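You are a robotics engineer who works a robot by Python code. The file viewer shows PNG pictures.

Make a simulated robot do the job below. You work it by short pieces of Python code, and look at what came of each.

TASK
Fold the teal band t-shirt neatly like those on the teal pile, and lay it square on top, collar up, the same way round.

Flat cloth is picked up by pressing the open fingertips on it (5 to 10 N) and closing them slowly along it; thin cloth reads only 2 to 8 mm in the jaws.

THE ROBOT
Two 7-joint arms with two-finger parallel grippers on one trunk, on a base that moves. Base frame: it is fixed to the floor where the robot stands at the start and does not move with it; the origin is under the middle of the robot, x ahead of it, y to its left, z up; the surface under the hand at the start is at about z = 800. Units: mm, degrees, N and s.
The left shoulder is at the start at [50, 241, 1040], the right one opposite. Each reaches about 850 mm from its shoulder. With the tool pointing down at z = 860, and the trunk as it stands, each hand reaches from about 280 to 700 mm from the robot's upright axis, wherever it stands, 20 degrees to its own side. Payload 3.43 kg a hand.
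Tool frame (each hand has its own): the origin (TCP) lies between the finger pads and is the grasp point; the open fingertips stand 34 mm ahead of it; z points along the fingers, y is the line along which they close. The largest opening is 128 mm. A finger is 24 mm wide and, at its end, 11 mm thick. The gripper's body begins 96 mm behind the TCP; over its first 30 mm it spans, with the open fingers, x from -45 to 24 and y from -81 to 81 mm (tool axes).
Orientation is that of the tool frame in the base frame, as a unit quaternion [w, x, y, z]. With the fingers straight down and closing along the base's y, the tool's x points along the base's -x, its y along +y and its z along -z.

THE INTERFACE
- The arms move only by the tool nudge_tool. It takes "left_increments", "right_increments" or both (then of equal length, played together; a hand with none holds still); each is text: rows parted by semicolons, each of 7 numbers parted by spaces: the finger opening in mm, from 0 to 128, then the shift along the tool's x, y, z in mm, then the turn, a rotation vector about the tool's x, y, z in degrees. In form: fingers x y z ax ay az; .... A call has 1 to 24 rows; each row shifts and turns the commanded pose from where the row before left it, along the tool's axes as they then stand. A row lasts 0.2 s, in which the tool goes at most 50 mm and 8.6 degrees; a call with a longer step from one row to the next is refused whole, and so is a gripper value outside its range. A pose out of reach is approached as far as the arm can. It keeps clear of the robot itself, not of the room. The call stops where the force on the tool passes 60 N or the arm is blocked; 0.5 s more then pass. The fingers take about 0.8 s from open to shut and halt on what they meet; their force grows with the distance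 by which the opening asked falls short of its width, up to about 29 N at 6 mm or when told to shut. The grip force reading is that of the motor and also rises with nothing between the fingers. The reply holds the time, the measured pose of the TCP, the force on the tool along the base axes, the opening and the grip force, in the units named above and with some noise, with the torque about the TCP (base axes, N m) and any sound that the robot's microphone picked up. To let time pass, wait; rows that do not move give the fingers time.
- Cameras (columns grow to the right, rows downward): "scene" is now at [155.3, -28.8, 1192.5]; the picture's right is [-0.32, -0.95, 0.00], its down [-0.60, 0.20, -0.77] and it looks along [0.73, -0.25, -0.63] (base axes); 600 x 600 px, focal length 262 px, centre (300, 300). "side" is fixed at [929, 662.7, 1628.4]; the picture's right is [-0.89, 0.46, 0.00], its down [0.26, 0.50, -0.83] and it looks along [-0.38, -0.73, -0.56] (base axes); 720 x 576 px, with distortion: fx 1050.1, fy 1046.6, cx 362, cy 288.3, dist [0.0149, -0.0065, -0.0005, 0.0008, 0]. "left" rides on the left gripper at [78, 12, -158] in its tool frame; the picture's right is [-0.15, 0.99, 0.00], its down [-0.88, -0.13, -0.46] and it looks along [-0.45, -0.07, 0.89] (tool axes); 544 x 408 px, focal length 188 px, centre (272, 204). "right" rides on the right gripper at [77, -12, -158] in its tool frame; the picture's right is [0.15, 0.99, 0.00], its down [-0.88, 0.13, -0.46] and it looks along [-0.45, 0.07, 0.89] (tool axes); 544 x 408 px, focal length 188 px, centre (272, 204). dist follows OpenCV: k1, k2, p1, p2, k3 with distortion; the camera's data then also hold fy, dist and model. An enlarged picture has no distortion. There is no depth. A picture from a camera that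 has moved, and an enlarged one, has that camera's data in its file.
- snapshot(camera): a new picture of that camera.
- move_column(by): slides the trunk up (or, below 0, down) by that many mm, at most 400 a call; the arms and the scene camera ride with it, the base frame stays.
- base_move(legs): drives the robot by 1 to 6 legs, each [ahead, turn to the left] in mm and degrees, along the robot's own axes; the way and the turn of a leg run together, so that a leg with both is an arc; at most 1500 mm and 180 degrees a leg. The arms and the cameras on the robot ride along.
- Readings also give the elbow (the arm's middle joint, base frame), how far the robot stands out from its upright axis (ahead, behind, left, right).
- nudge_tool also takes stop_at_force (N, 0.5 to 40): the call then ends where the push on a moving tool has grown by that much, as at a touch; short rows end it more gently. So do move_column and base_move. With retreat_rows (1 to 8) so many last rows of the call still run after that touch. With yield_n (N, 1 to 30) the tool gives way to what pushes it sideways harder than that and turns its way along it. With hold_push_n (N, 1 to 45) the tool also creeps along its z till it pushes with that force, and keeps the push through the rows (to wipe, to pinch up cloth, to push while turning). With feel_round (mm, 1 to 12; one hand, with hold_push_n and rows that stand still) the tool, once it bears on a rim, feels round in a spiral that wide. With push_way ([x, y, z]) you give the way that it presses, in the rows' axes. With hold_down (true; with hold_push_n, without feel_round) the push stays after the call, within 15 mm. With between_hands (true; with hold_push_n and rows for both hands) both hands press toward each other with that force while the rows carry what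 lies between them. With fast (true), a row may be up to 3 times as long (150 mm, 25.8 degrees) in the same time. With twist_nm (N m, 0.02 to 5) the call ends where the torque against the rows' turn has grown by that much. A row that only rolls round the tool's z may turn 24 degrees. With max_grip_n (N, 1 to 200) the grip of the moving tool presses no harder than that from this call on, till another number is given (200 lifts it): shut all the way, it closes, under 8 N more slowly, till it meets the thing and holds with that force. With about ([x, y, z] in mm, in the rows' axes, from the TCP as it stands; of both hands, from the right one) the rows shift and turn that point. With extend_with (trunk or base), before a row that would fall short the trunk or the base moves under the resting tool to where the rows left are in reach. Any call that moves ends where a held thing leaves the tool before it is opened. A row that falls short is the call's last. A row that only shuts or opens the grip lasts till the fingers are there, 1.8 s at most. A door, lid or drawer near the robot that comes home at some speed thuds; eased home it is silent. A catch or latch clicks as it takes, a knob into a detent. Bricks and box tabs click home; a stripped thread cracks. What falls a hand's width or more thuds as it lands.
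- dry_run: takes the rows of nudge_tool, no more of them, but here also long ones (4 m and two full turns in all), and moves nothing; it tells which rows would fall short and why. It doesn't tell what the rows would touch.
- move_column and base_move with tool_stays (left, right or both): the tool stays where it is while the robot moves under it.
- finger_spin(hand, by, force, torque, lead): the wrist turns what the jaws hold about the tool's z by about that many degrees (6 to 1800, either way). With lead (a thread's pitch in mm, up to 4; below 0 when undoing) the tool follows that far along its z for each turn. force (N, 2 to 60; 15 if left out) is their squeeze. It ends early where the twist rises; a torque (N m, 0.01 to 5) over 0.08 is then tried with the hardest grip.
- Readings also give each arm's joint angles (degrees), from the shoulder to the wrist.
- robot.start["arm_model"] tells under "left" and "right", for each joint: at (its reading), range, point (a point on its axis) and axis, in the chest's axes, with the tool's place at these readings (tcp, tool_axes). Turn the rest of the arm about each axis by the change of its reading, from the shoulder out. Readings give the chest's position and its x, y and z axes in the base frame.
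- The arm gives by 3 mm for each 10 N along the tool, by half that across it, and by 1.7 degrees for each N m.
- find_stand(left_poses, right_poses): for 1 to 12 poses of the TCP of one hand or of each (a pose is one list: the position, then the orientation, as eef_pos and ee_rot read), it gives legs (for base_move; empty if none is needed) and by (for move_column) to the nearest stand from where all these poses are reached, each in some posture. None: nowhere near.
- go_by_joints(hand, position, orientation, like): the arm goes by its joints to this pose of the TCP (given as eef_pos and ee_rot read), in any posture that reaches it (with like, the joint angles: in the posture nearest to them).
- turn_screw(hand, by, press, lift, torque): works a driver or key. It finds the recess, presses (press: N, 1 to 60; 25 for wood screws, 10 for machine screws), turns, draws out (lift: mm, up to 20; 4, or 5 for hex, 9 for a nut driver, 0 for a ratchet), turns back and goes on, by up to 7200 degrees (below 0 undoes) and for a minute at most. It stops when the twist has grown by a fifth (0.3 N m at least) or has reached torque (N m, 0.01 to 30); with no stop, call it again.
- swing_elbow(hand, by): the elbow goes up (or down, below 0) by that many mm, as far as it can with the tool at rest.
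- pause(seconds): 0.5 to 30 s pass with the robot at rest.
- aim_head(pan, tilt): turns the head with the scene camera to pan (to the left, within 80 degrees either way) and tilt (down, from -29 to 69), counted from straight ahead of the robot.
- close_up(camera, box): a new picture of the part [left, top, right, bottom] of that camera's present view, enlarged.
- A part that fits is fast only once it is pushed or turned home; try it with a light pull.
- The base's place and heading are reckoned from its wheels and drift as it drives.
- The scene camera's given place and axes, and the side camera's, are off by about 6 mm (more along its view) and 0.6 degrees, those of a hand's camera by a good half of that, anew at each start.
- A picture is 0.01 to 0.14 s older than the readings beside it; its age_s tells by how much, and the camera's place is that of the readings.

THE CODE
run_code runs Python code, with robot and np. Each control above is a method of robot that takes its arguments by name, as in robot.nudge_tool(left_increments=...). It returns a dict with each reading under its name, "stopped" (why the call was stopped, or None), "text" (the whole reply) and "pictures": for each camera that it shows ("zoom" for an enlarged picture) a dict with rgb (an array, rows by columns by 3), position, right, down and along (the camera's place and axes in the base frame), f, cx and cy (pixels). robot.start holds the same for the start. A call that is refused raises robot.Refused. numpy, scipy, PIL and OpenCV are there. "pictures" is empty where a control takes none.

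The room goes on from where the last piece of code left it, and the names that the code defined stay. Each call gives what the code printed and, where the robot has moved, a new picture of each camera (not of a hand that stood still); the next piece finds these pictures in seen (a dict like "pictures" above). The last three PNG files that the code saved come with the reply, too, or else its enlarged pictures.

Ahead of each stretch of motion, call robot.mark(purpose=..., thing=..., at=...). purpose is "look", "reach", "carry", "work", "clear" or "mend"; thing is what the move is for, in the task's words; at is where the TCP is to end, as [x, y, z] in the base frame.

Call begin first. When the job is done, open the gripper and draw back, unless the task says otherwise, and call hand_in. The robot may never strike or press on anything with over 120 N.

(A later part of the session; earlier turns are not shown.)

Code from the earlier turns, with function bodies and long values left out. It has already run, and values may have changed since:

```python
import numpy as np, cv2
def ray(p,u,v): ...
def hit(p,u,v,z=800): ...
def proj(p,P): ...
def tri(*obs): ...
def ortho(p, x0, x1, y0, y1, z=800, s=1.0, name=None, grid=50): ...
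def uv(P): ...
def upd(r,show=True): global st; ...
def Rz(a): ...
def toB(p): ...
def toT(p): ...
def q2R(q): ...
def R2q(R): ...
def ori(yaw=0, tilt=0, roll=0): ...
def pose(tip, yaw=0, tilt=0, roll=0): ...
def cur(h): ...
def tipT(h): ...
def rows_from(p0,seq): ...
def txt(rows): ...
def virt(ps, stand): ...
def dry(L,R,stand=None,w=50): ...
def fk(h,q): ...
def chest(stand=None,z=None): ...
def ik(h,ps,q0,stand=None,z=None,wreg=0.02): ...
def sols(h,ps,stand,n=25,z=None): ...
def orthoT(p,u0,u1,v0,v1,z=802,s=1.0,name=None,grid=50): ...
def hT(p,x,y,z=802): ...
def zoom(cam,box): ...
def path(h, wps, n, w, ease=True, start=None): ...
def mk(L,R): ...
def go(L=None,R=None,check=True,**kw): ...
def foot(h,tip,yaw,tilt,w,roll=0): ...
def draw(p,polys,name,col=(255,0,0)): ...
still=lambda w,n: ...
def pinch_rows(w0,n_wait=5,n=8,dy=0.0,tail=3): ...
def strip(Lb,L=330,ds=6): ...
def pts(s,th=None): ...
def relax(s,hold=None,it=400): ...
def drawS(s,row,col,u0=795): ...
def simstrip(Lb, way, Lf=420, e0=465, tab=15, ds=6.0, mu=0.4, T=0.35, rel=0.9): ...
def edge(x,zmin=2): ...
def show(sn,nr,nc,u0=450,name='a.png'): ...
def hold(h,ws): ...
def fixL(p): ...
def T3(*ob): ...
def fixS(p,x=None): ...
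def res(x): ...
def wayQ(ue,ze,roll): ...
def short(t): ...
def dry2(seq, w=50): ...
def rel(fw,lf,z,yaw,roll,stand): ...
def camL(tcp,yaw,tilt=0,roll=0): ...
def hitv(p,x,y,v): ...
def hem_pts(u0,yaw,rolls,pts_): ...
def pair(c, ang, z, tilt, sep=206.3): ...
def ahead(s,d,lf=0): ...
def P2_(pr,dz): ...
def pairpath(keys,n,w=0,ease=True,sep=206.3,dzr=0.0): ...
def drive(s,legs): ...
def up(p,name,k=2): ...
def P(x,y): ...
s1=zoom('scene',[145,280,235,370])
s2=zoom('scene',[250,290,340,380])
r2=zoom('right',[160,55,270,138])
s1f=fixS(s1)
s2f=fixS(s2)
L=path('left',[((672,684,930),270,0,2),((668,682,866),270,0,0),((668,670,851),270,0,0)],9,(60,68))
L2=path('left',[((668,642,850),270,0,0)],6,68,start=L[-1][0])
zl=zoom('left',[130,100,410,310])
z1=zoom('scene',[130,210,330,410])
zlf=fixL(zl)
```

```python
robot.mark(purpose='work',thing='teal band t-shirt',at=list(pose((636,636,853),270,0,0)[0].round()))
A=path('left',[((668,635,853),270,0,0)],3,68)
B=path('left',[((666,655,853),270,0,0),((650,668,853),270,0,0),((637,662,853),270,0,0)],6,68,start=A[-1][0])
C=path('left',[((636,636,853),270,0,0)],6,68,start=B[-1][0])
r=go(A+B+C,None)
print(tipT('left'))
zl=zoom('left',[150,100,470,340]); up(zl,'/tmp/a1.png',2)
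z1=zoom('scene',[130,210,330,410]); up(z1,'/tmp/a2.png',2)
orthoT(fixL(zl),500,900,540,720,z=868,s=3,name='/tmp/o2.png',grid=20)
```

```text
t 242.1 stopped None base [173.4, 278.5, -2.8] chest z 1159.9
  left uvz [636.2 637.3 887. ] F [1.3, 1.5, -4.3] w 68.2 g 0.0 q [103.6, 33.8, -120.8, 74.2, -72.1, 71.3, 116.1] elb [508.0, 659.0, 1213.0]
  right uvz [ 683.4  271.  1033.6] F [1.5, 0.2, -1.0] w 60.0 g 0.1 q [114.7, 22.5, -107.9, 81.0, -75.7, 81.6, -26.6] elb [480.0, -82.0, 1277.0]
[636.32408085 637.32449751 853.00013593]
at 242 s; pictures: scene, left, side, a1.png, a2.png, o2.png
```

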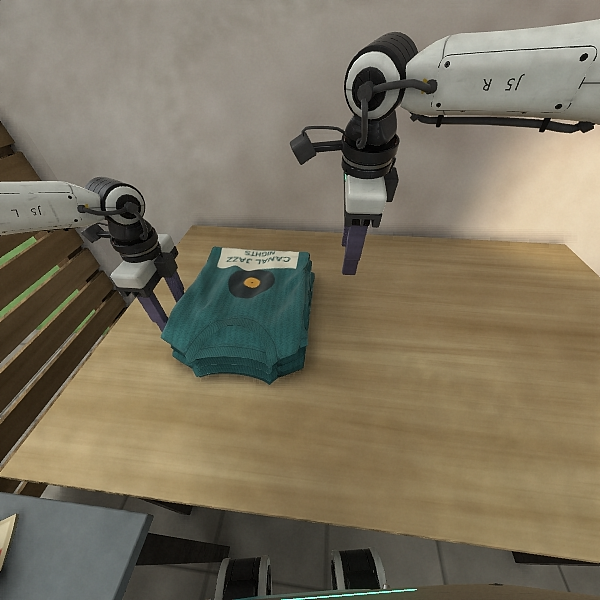

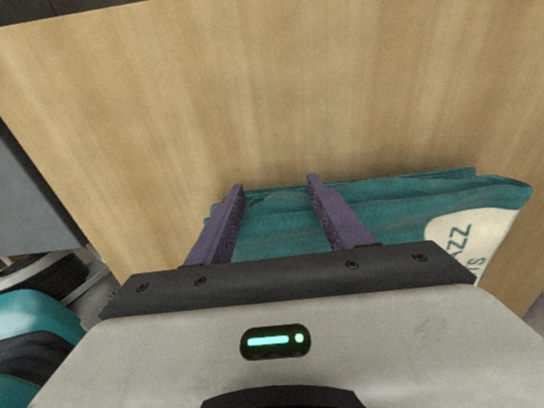

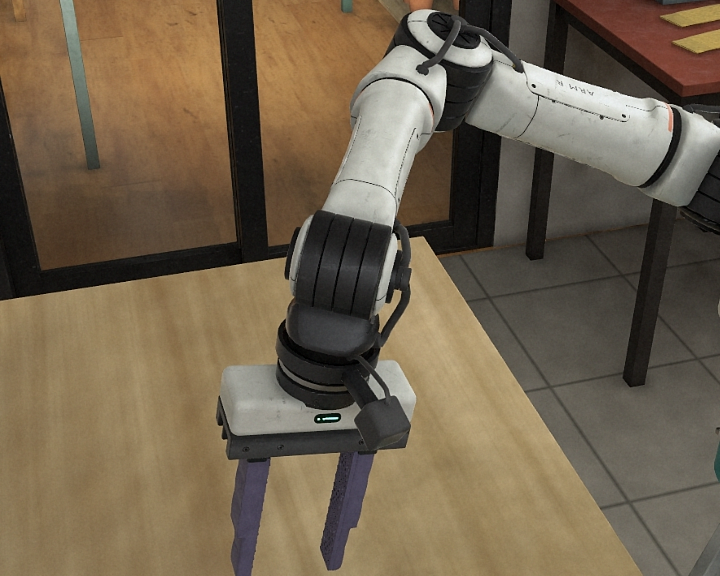

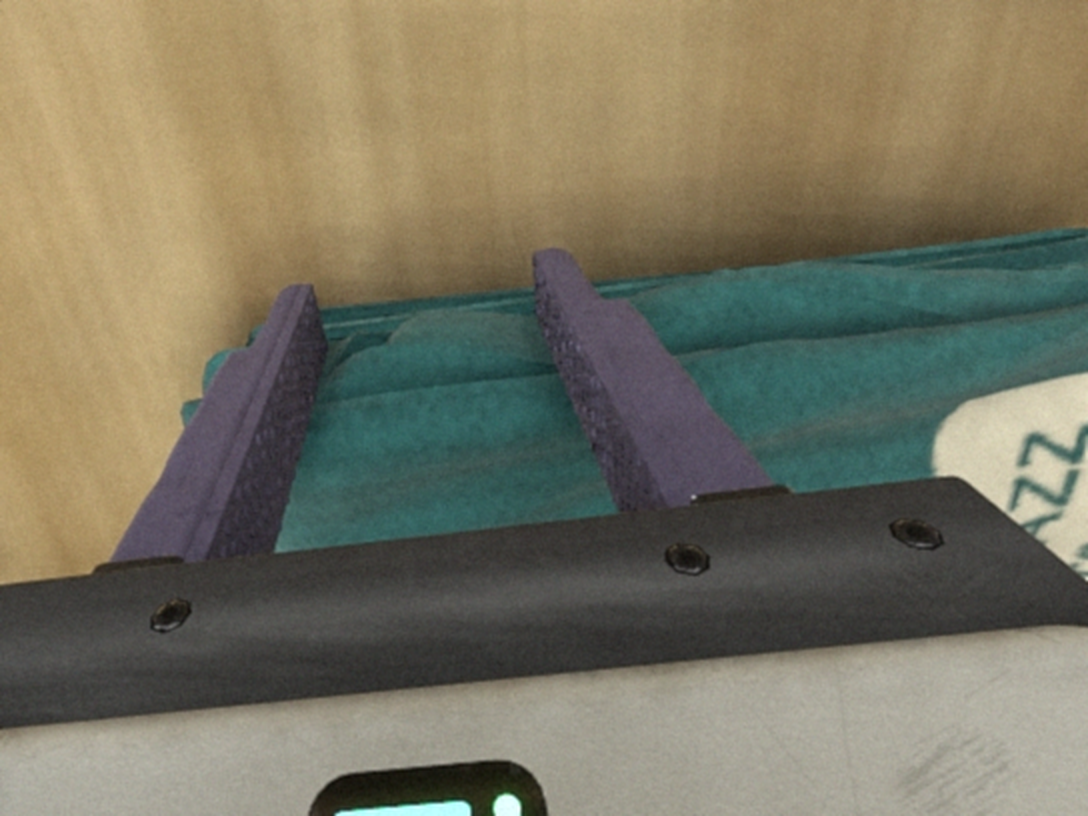

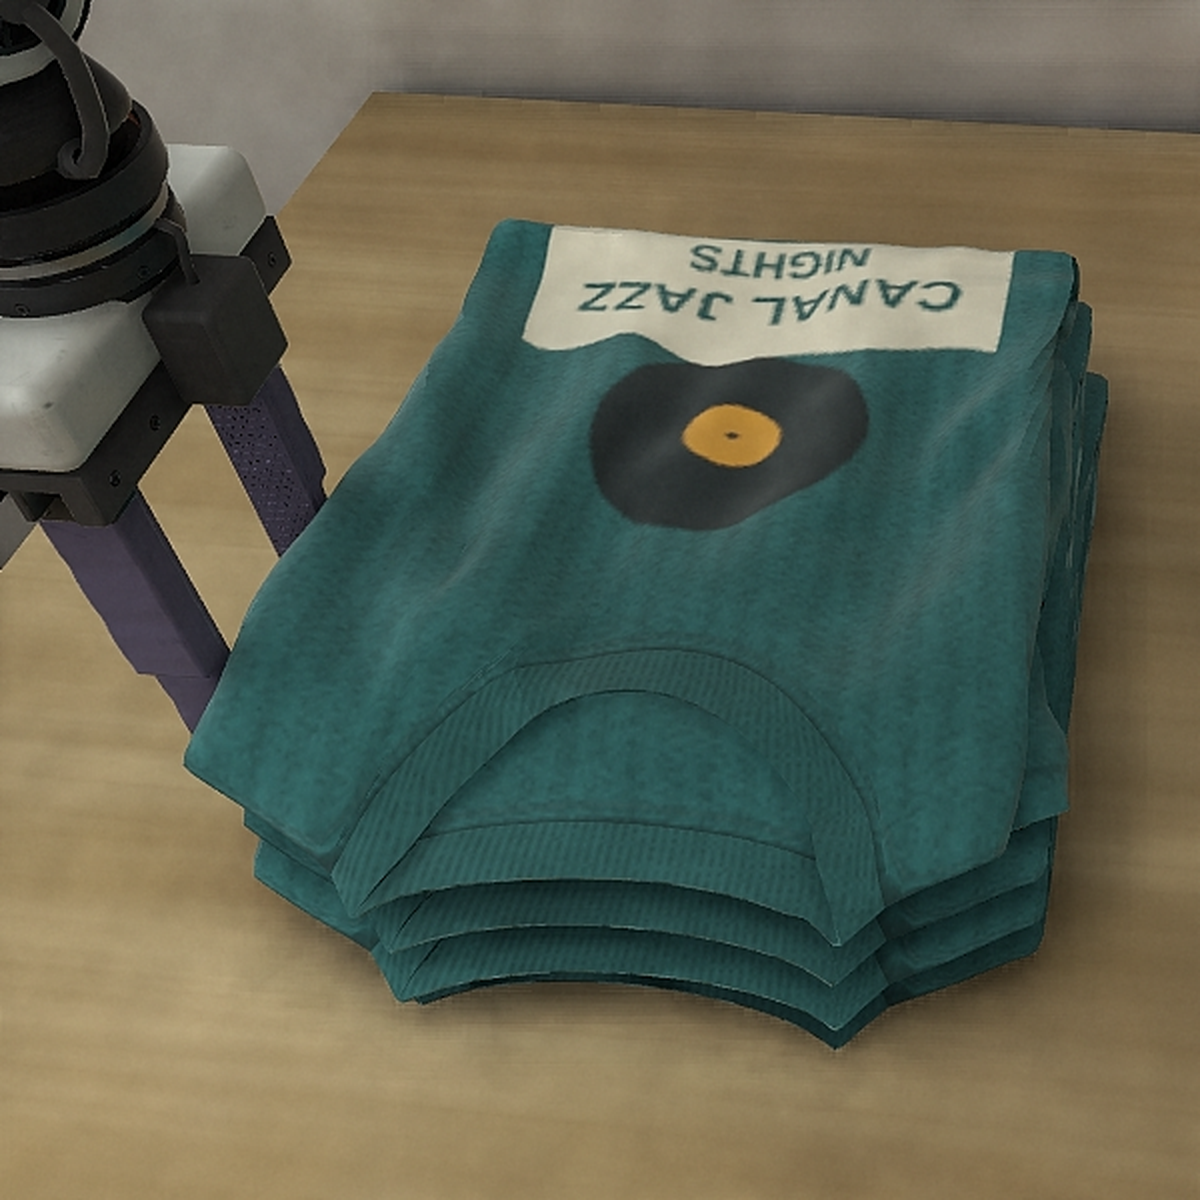

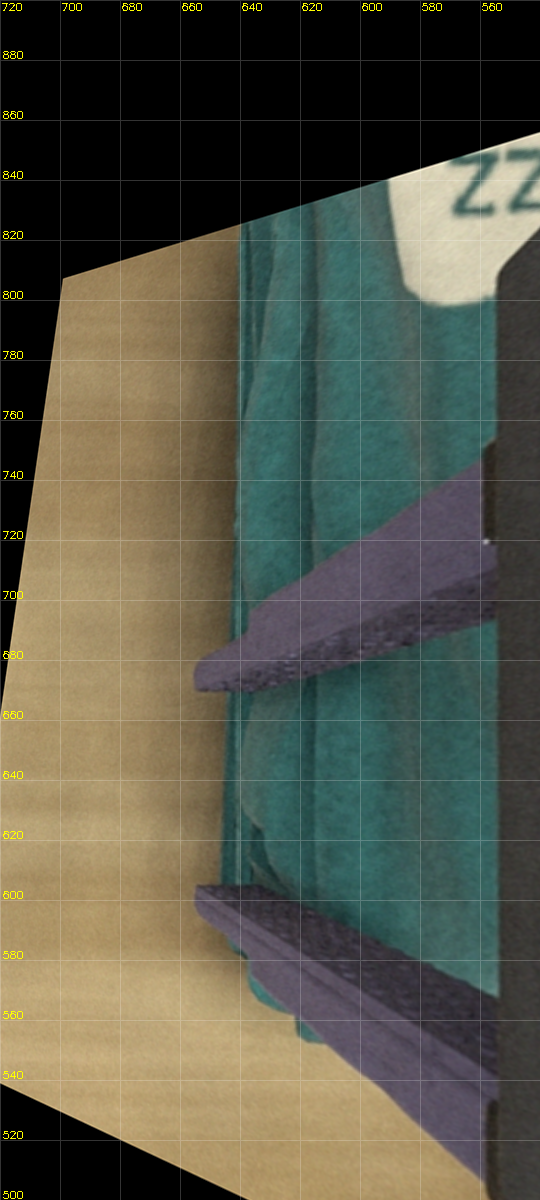

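```python
robot.mark(purpose='clear',thing='teal band t-shirt',at=list(pose((610,690,1020),270,0,5)[0].round()))
L=path('left',[((636,668,858),270,0,0),((630,688,920),270,0,1),((610,690,1020),270,0,5)],10,(68,100))
r=go(L,None)
print(tipT('left'))
zl=zoom('left',[180,130,420,310]); up(zl,'/tmp/a1.png',2)
z1=zoom('scene',[130,210,330,410]); up(z1,'/tmp/a2.png',2)
orthoT(fixL(zl),500,900,500,720,z=868,s=3,name='/tmp/o2.png',grid=20)
```

```text
t 244.7 stopped None base [173.4, 278.4, -2.8] chest z 1159.8
  left uvz [ 607.6  688.8 1054.4] F [0.6, -0.1, -2.8] w 100.2 g 0.0 q [122.5, 44.6, -117.3, 80.2, -69.1, 86.6, 111.6] elb [449.0, 709.0, 1278.0]
  right uvz [ 683.5  270.7 1033.5] F [0.9, 0.2, -1.4] w 60.0 g 0.0 q [114.7, 22.5, -107.9, 81.0, -75.7, 81.6, -26.6] elb [479.0, -82.0, 1277.0]
[ 610.31625525  688.94671095 1020.51075771]
at 245 s; pictures: scene, left, side, a1.png, a2.png, o2.png
```

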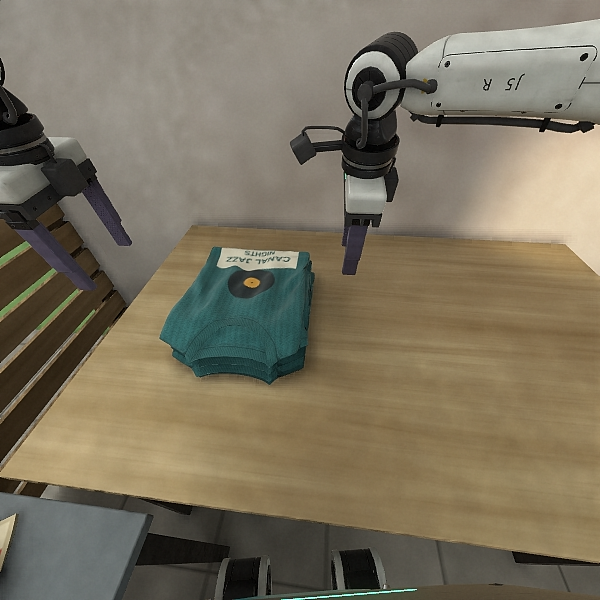

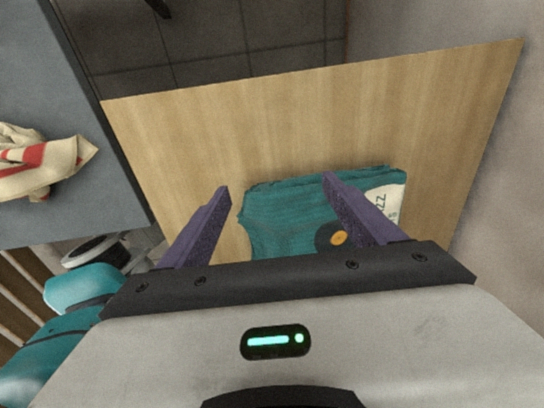

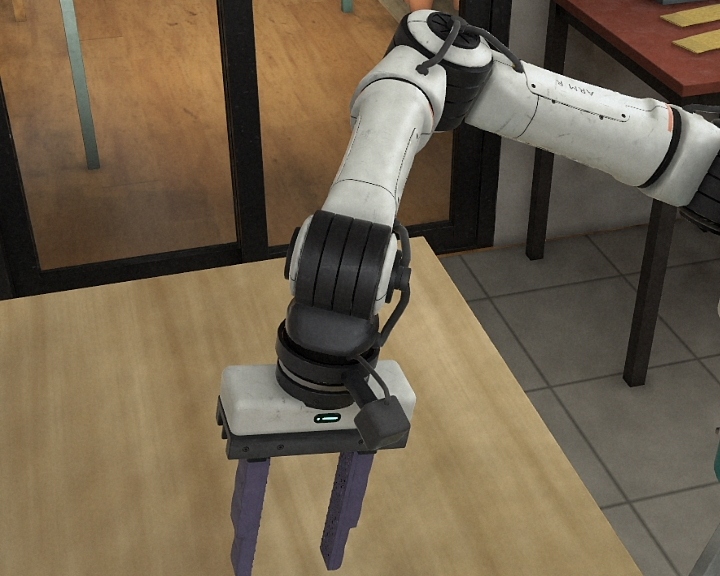

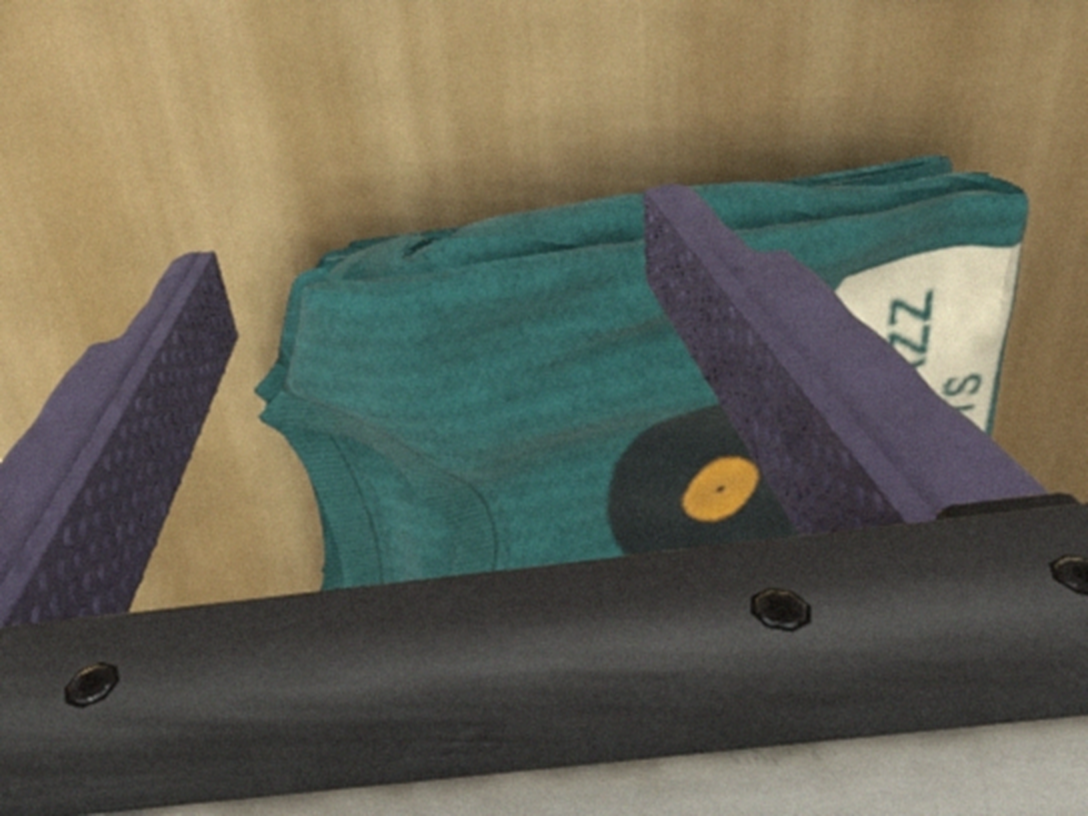

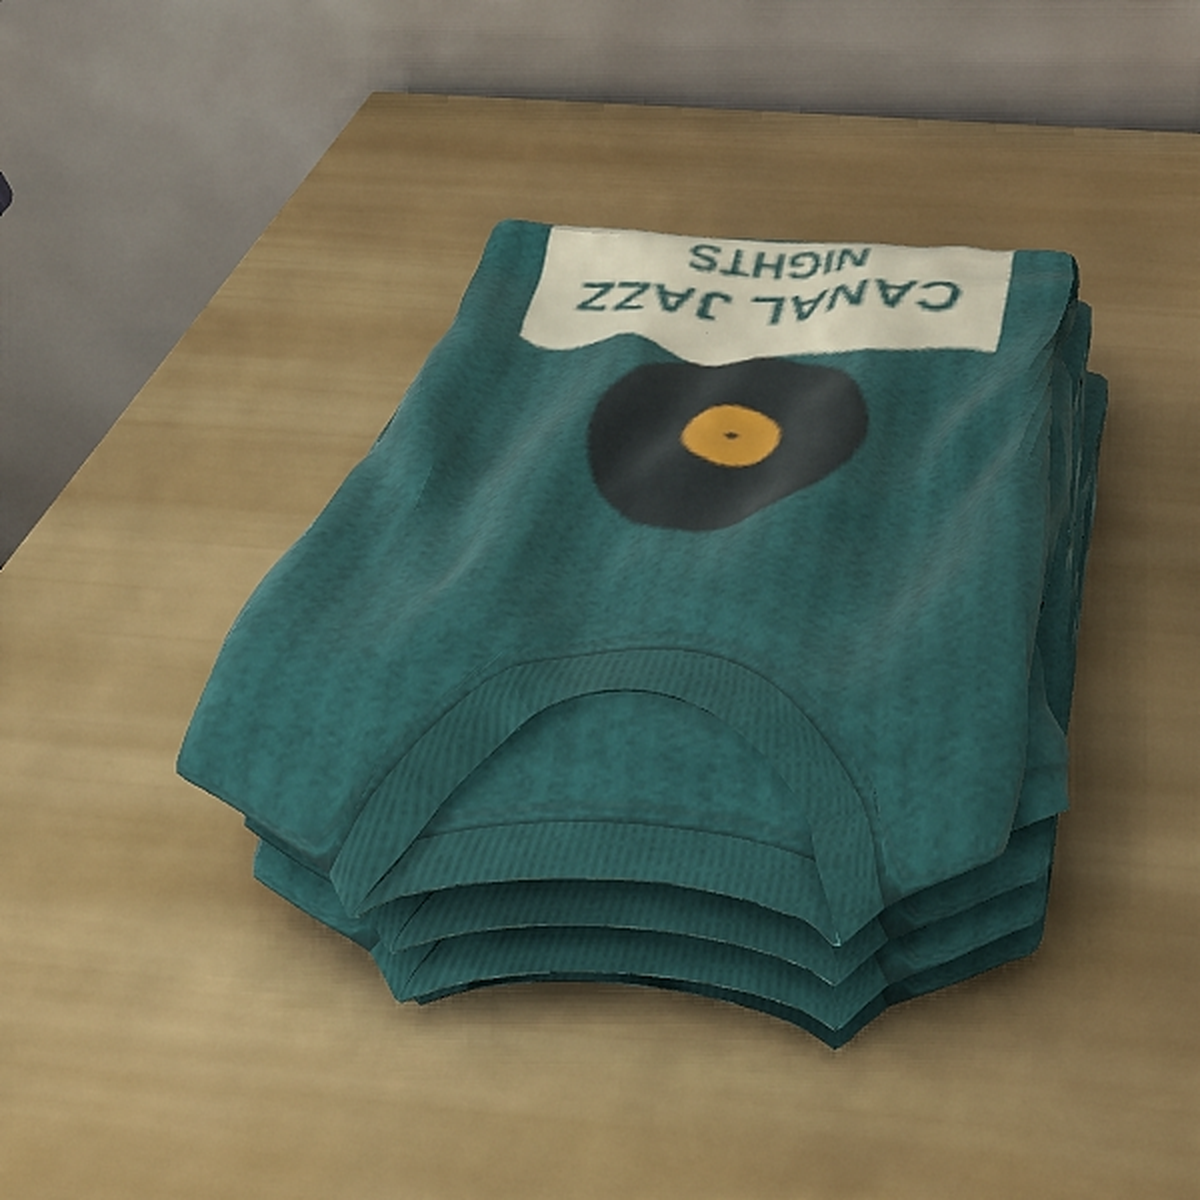

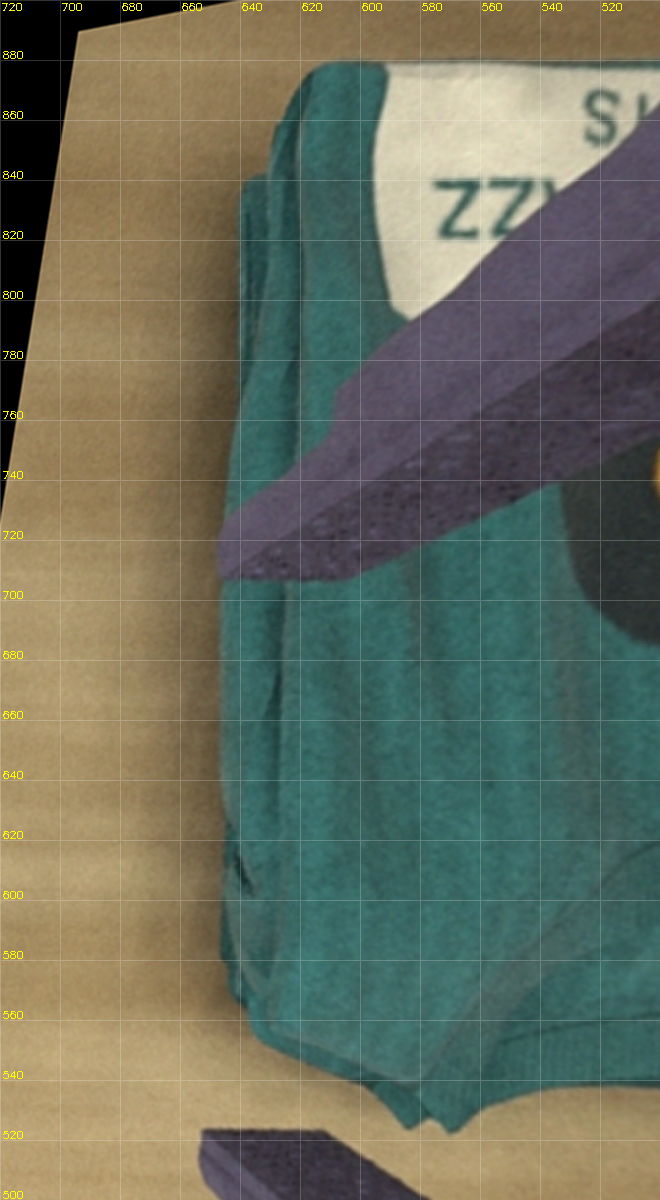

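```python
before=z1['rgb'].astype(float)
robot.pause(seconds=2)
z1=zoom('scene',[130,210,330,410]); up(z1,'/tmp/a2.png',2)
import cv2
d=np.abs(cv2.GaussianBlur(z1['rgb'].astype(float)-before,(0,0),2)).max(axis=2); print('change',d.mean().round(2),d.max().round(1))
zlf=fixL(zl); z1f=fixS(z1)
print('label',T3((zlf,720/2,489/2),(z1f,731/2,435/2)))
print('shoulder L',T3((zlf,305/2,287/2),(z1f,177/2,768/2)))
print('far L',T3((zlf,1021/2,243/2),(z1f,551/2,226/2)))
print('neck L',T3((zlf,261/2,417/2),(z1f,356/2,917/2)))
print('pile shoulder L',T3((zlf,352/2,241/2),(z1f,255/2,877/2)))
orthoT(z1f,470,920,280,720,z=876,s=2,name='/tmp/o1.png')
```

```text
change 0.6 13.7
label (array([738.6, 486.6, 876.1]), array([1.7, 1.7]))
shoulder L (array([560.5, 632.2, 877.8]), array([1.9, 1.9]))
far L (array([868. , 598.6, 883.5]), array([0.6, 0.6]))
neck L (array([522.5, 562.4, 858. ]), array([2., 2.]))
pile shoulder L (array([571.6, 629.3, 807.1]), array([6.7, 6.7]))
at 247 s; pictures: scene, side, a2.png, o1.png
```

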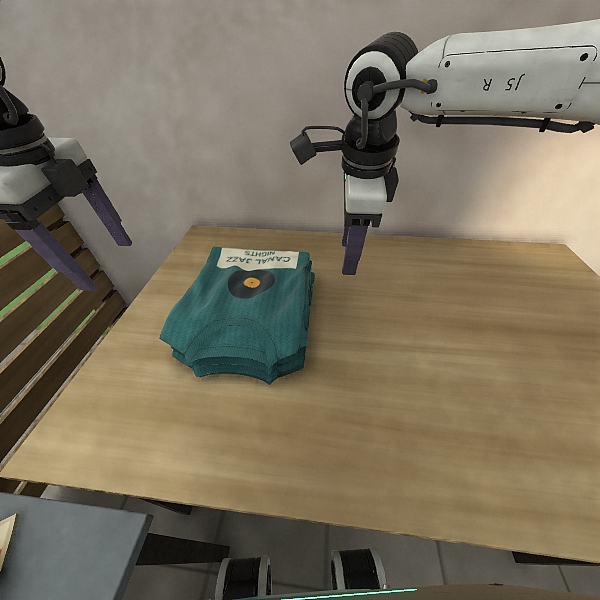

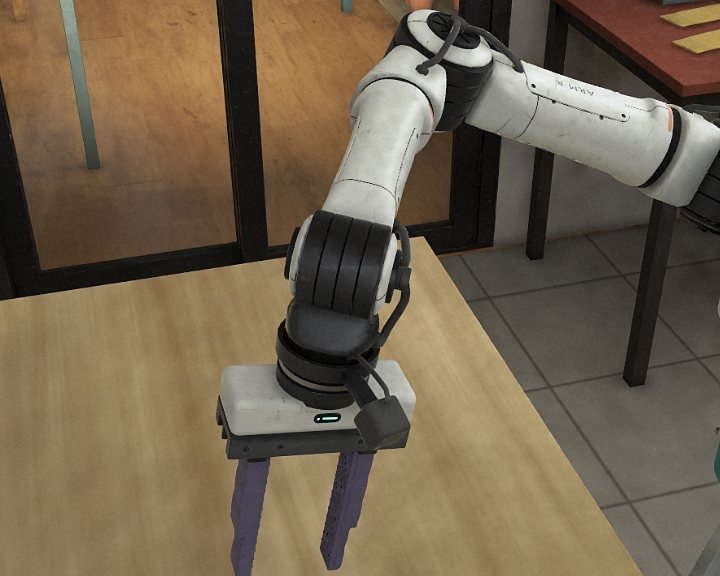

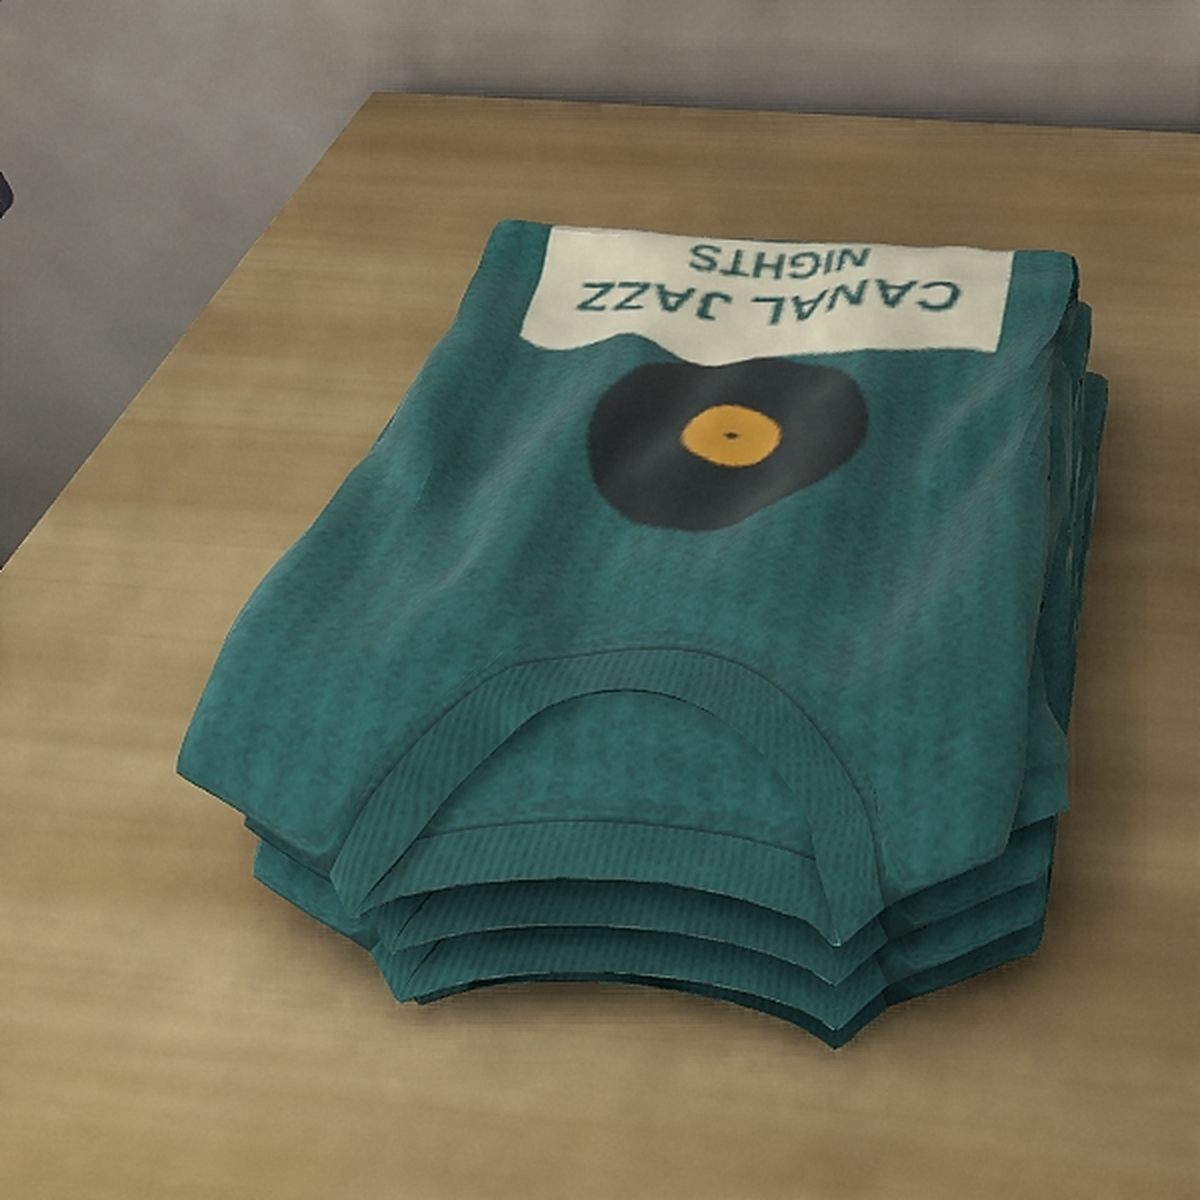

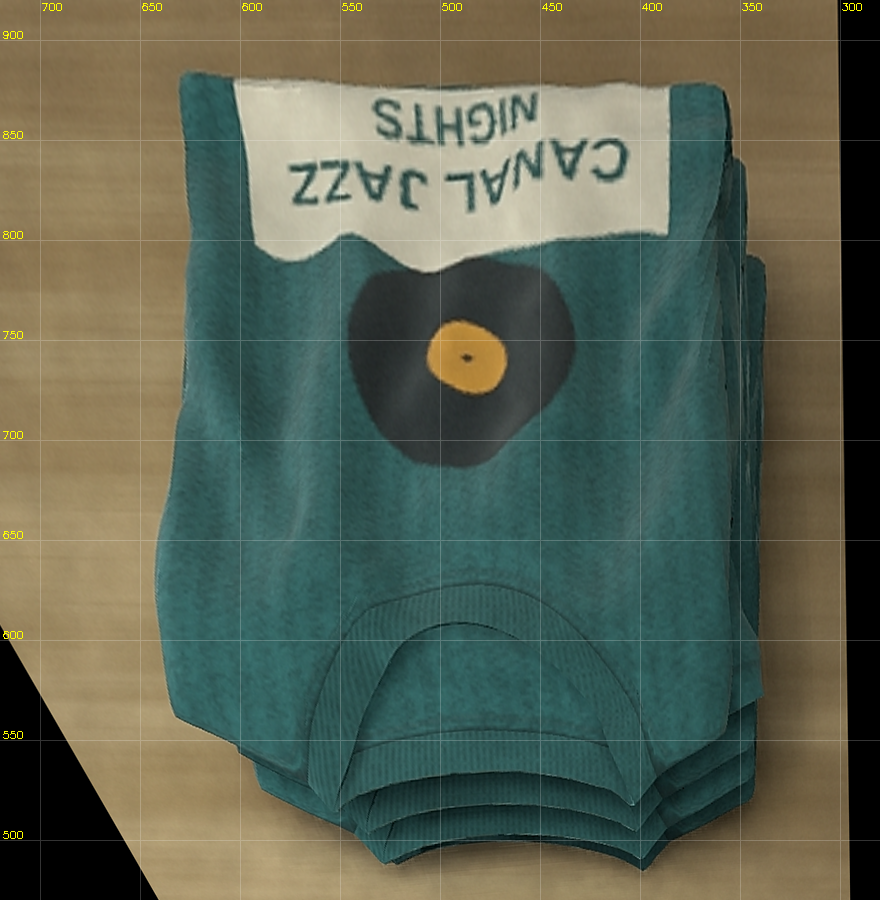

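Request:
hand_in()

```text
Handed in.
```

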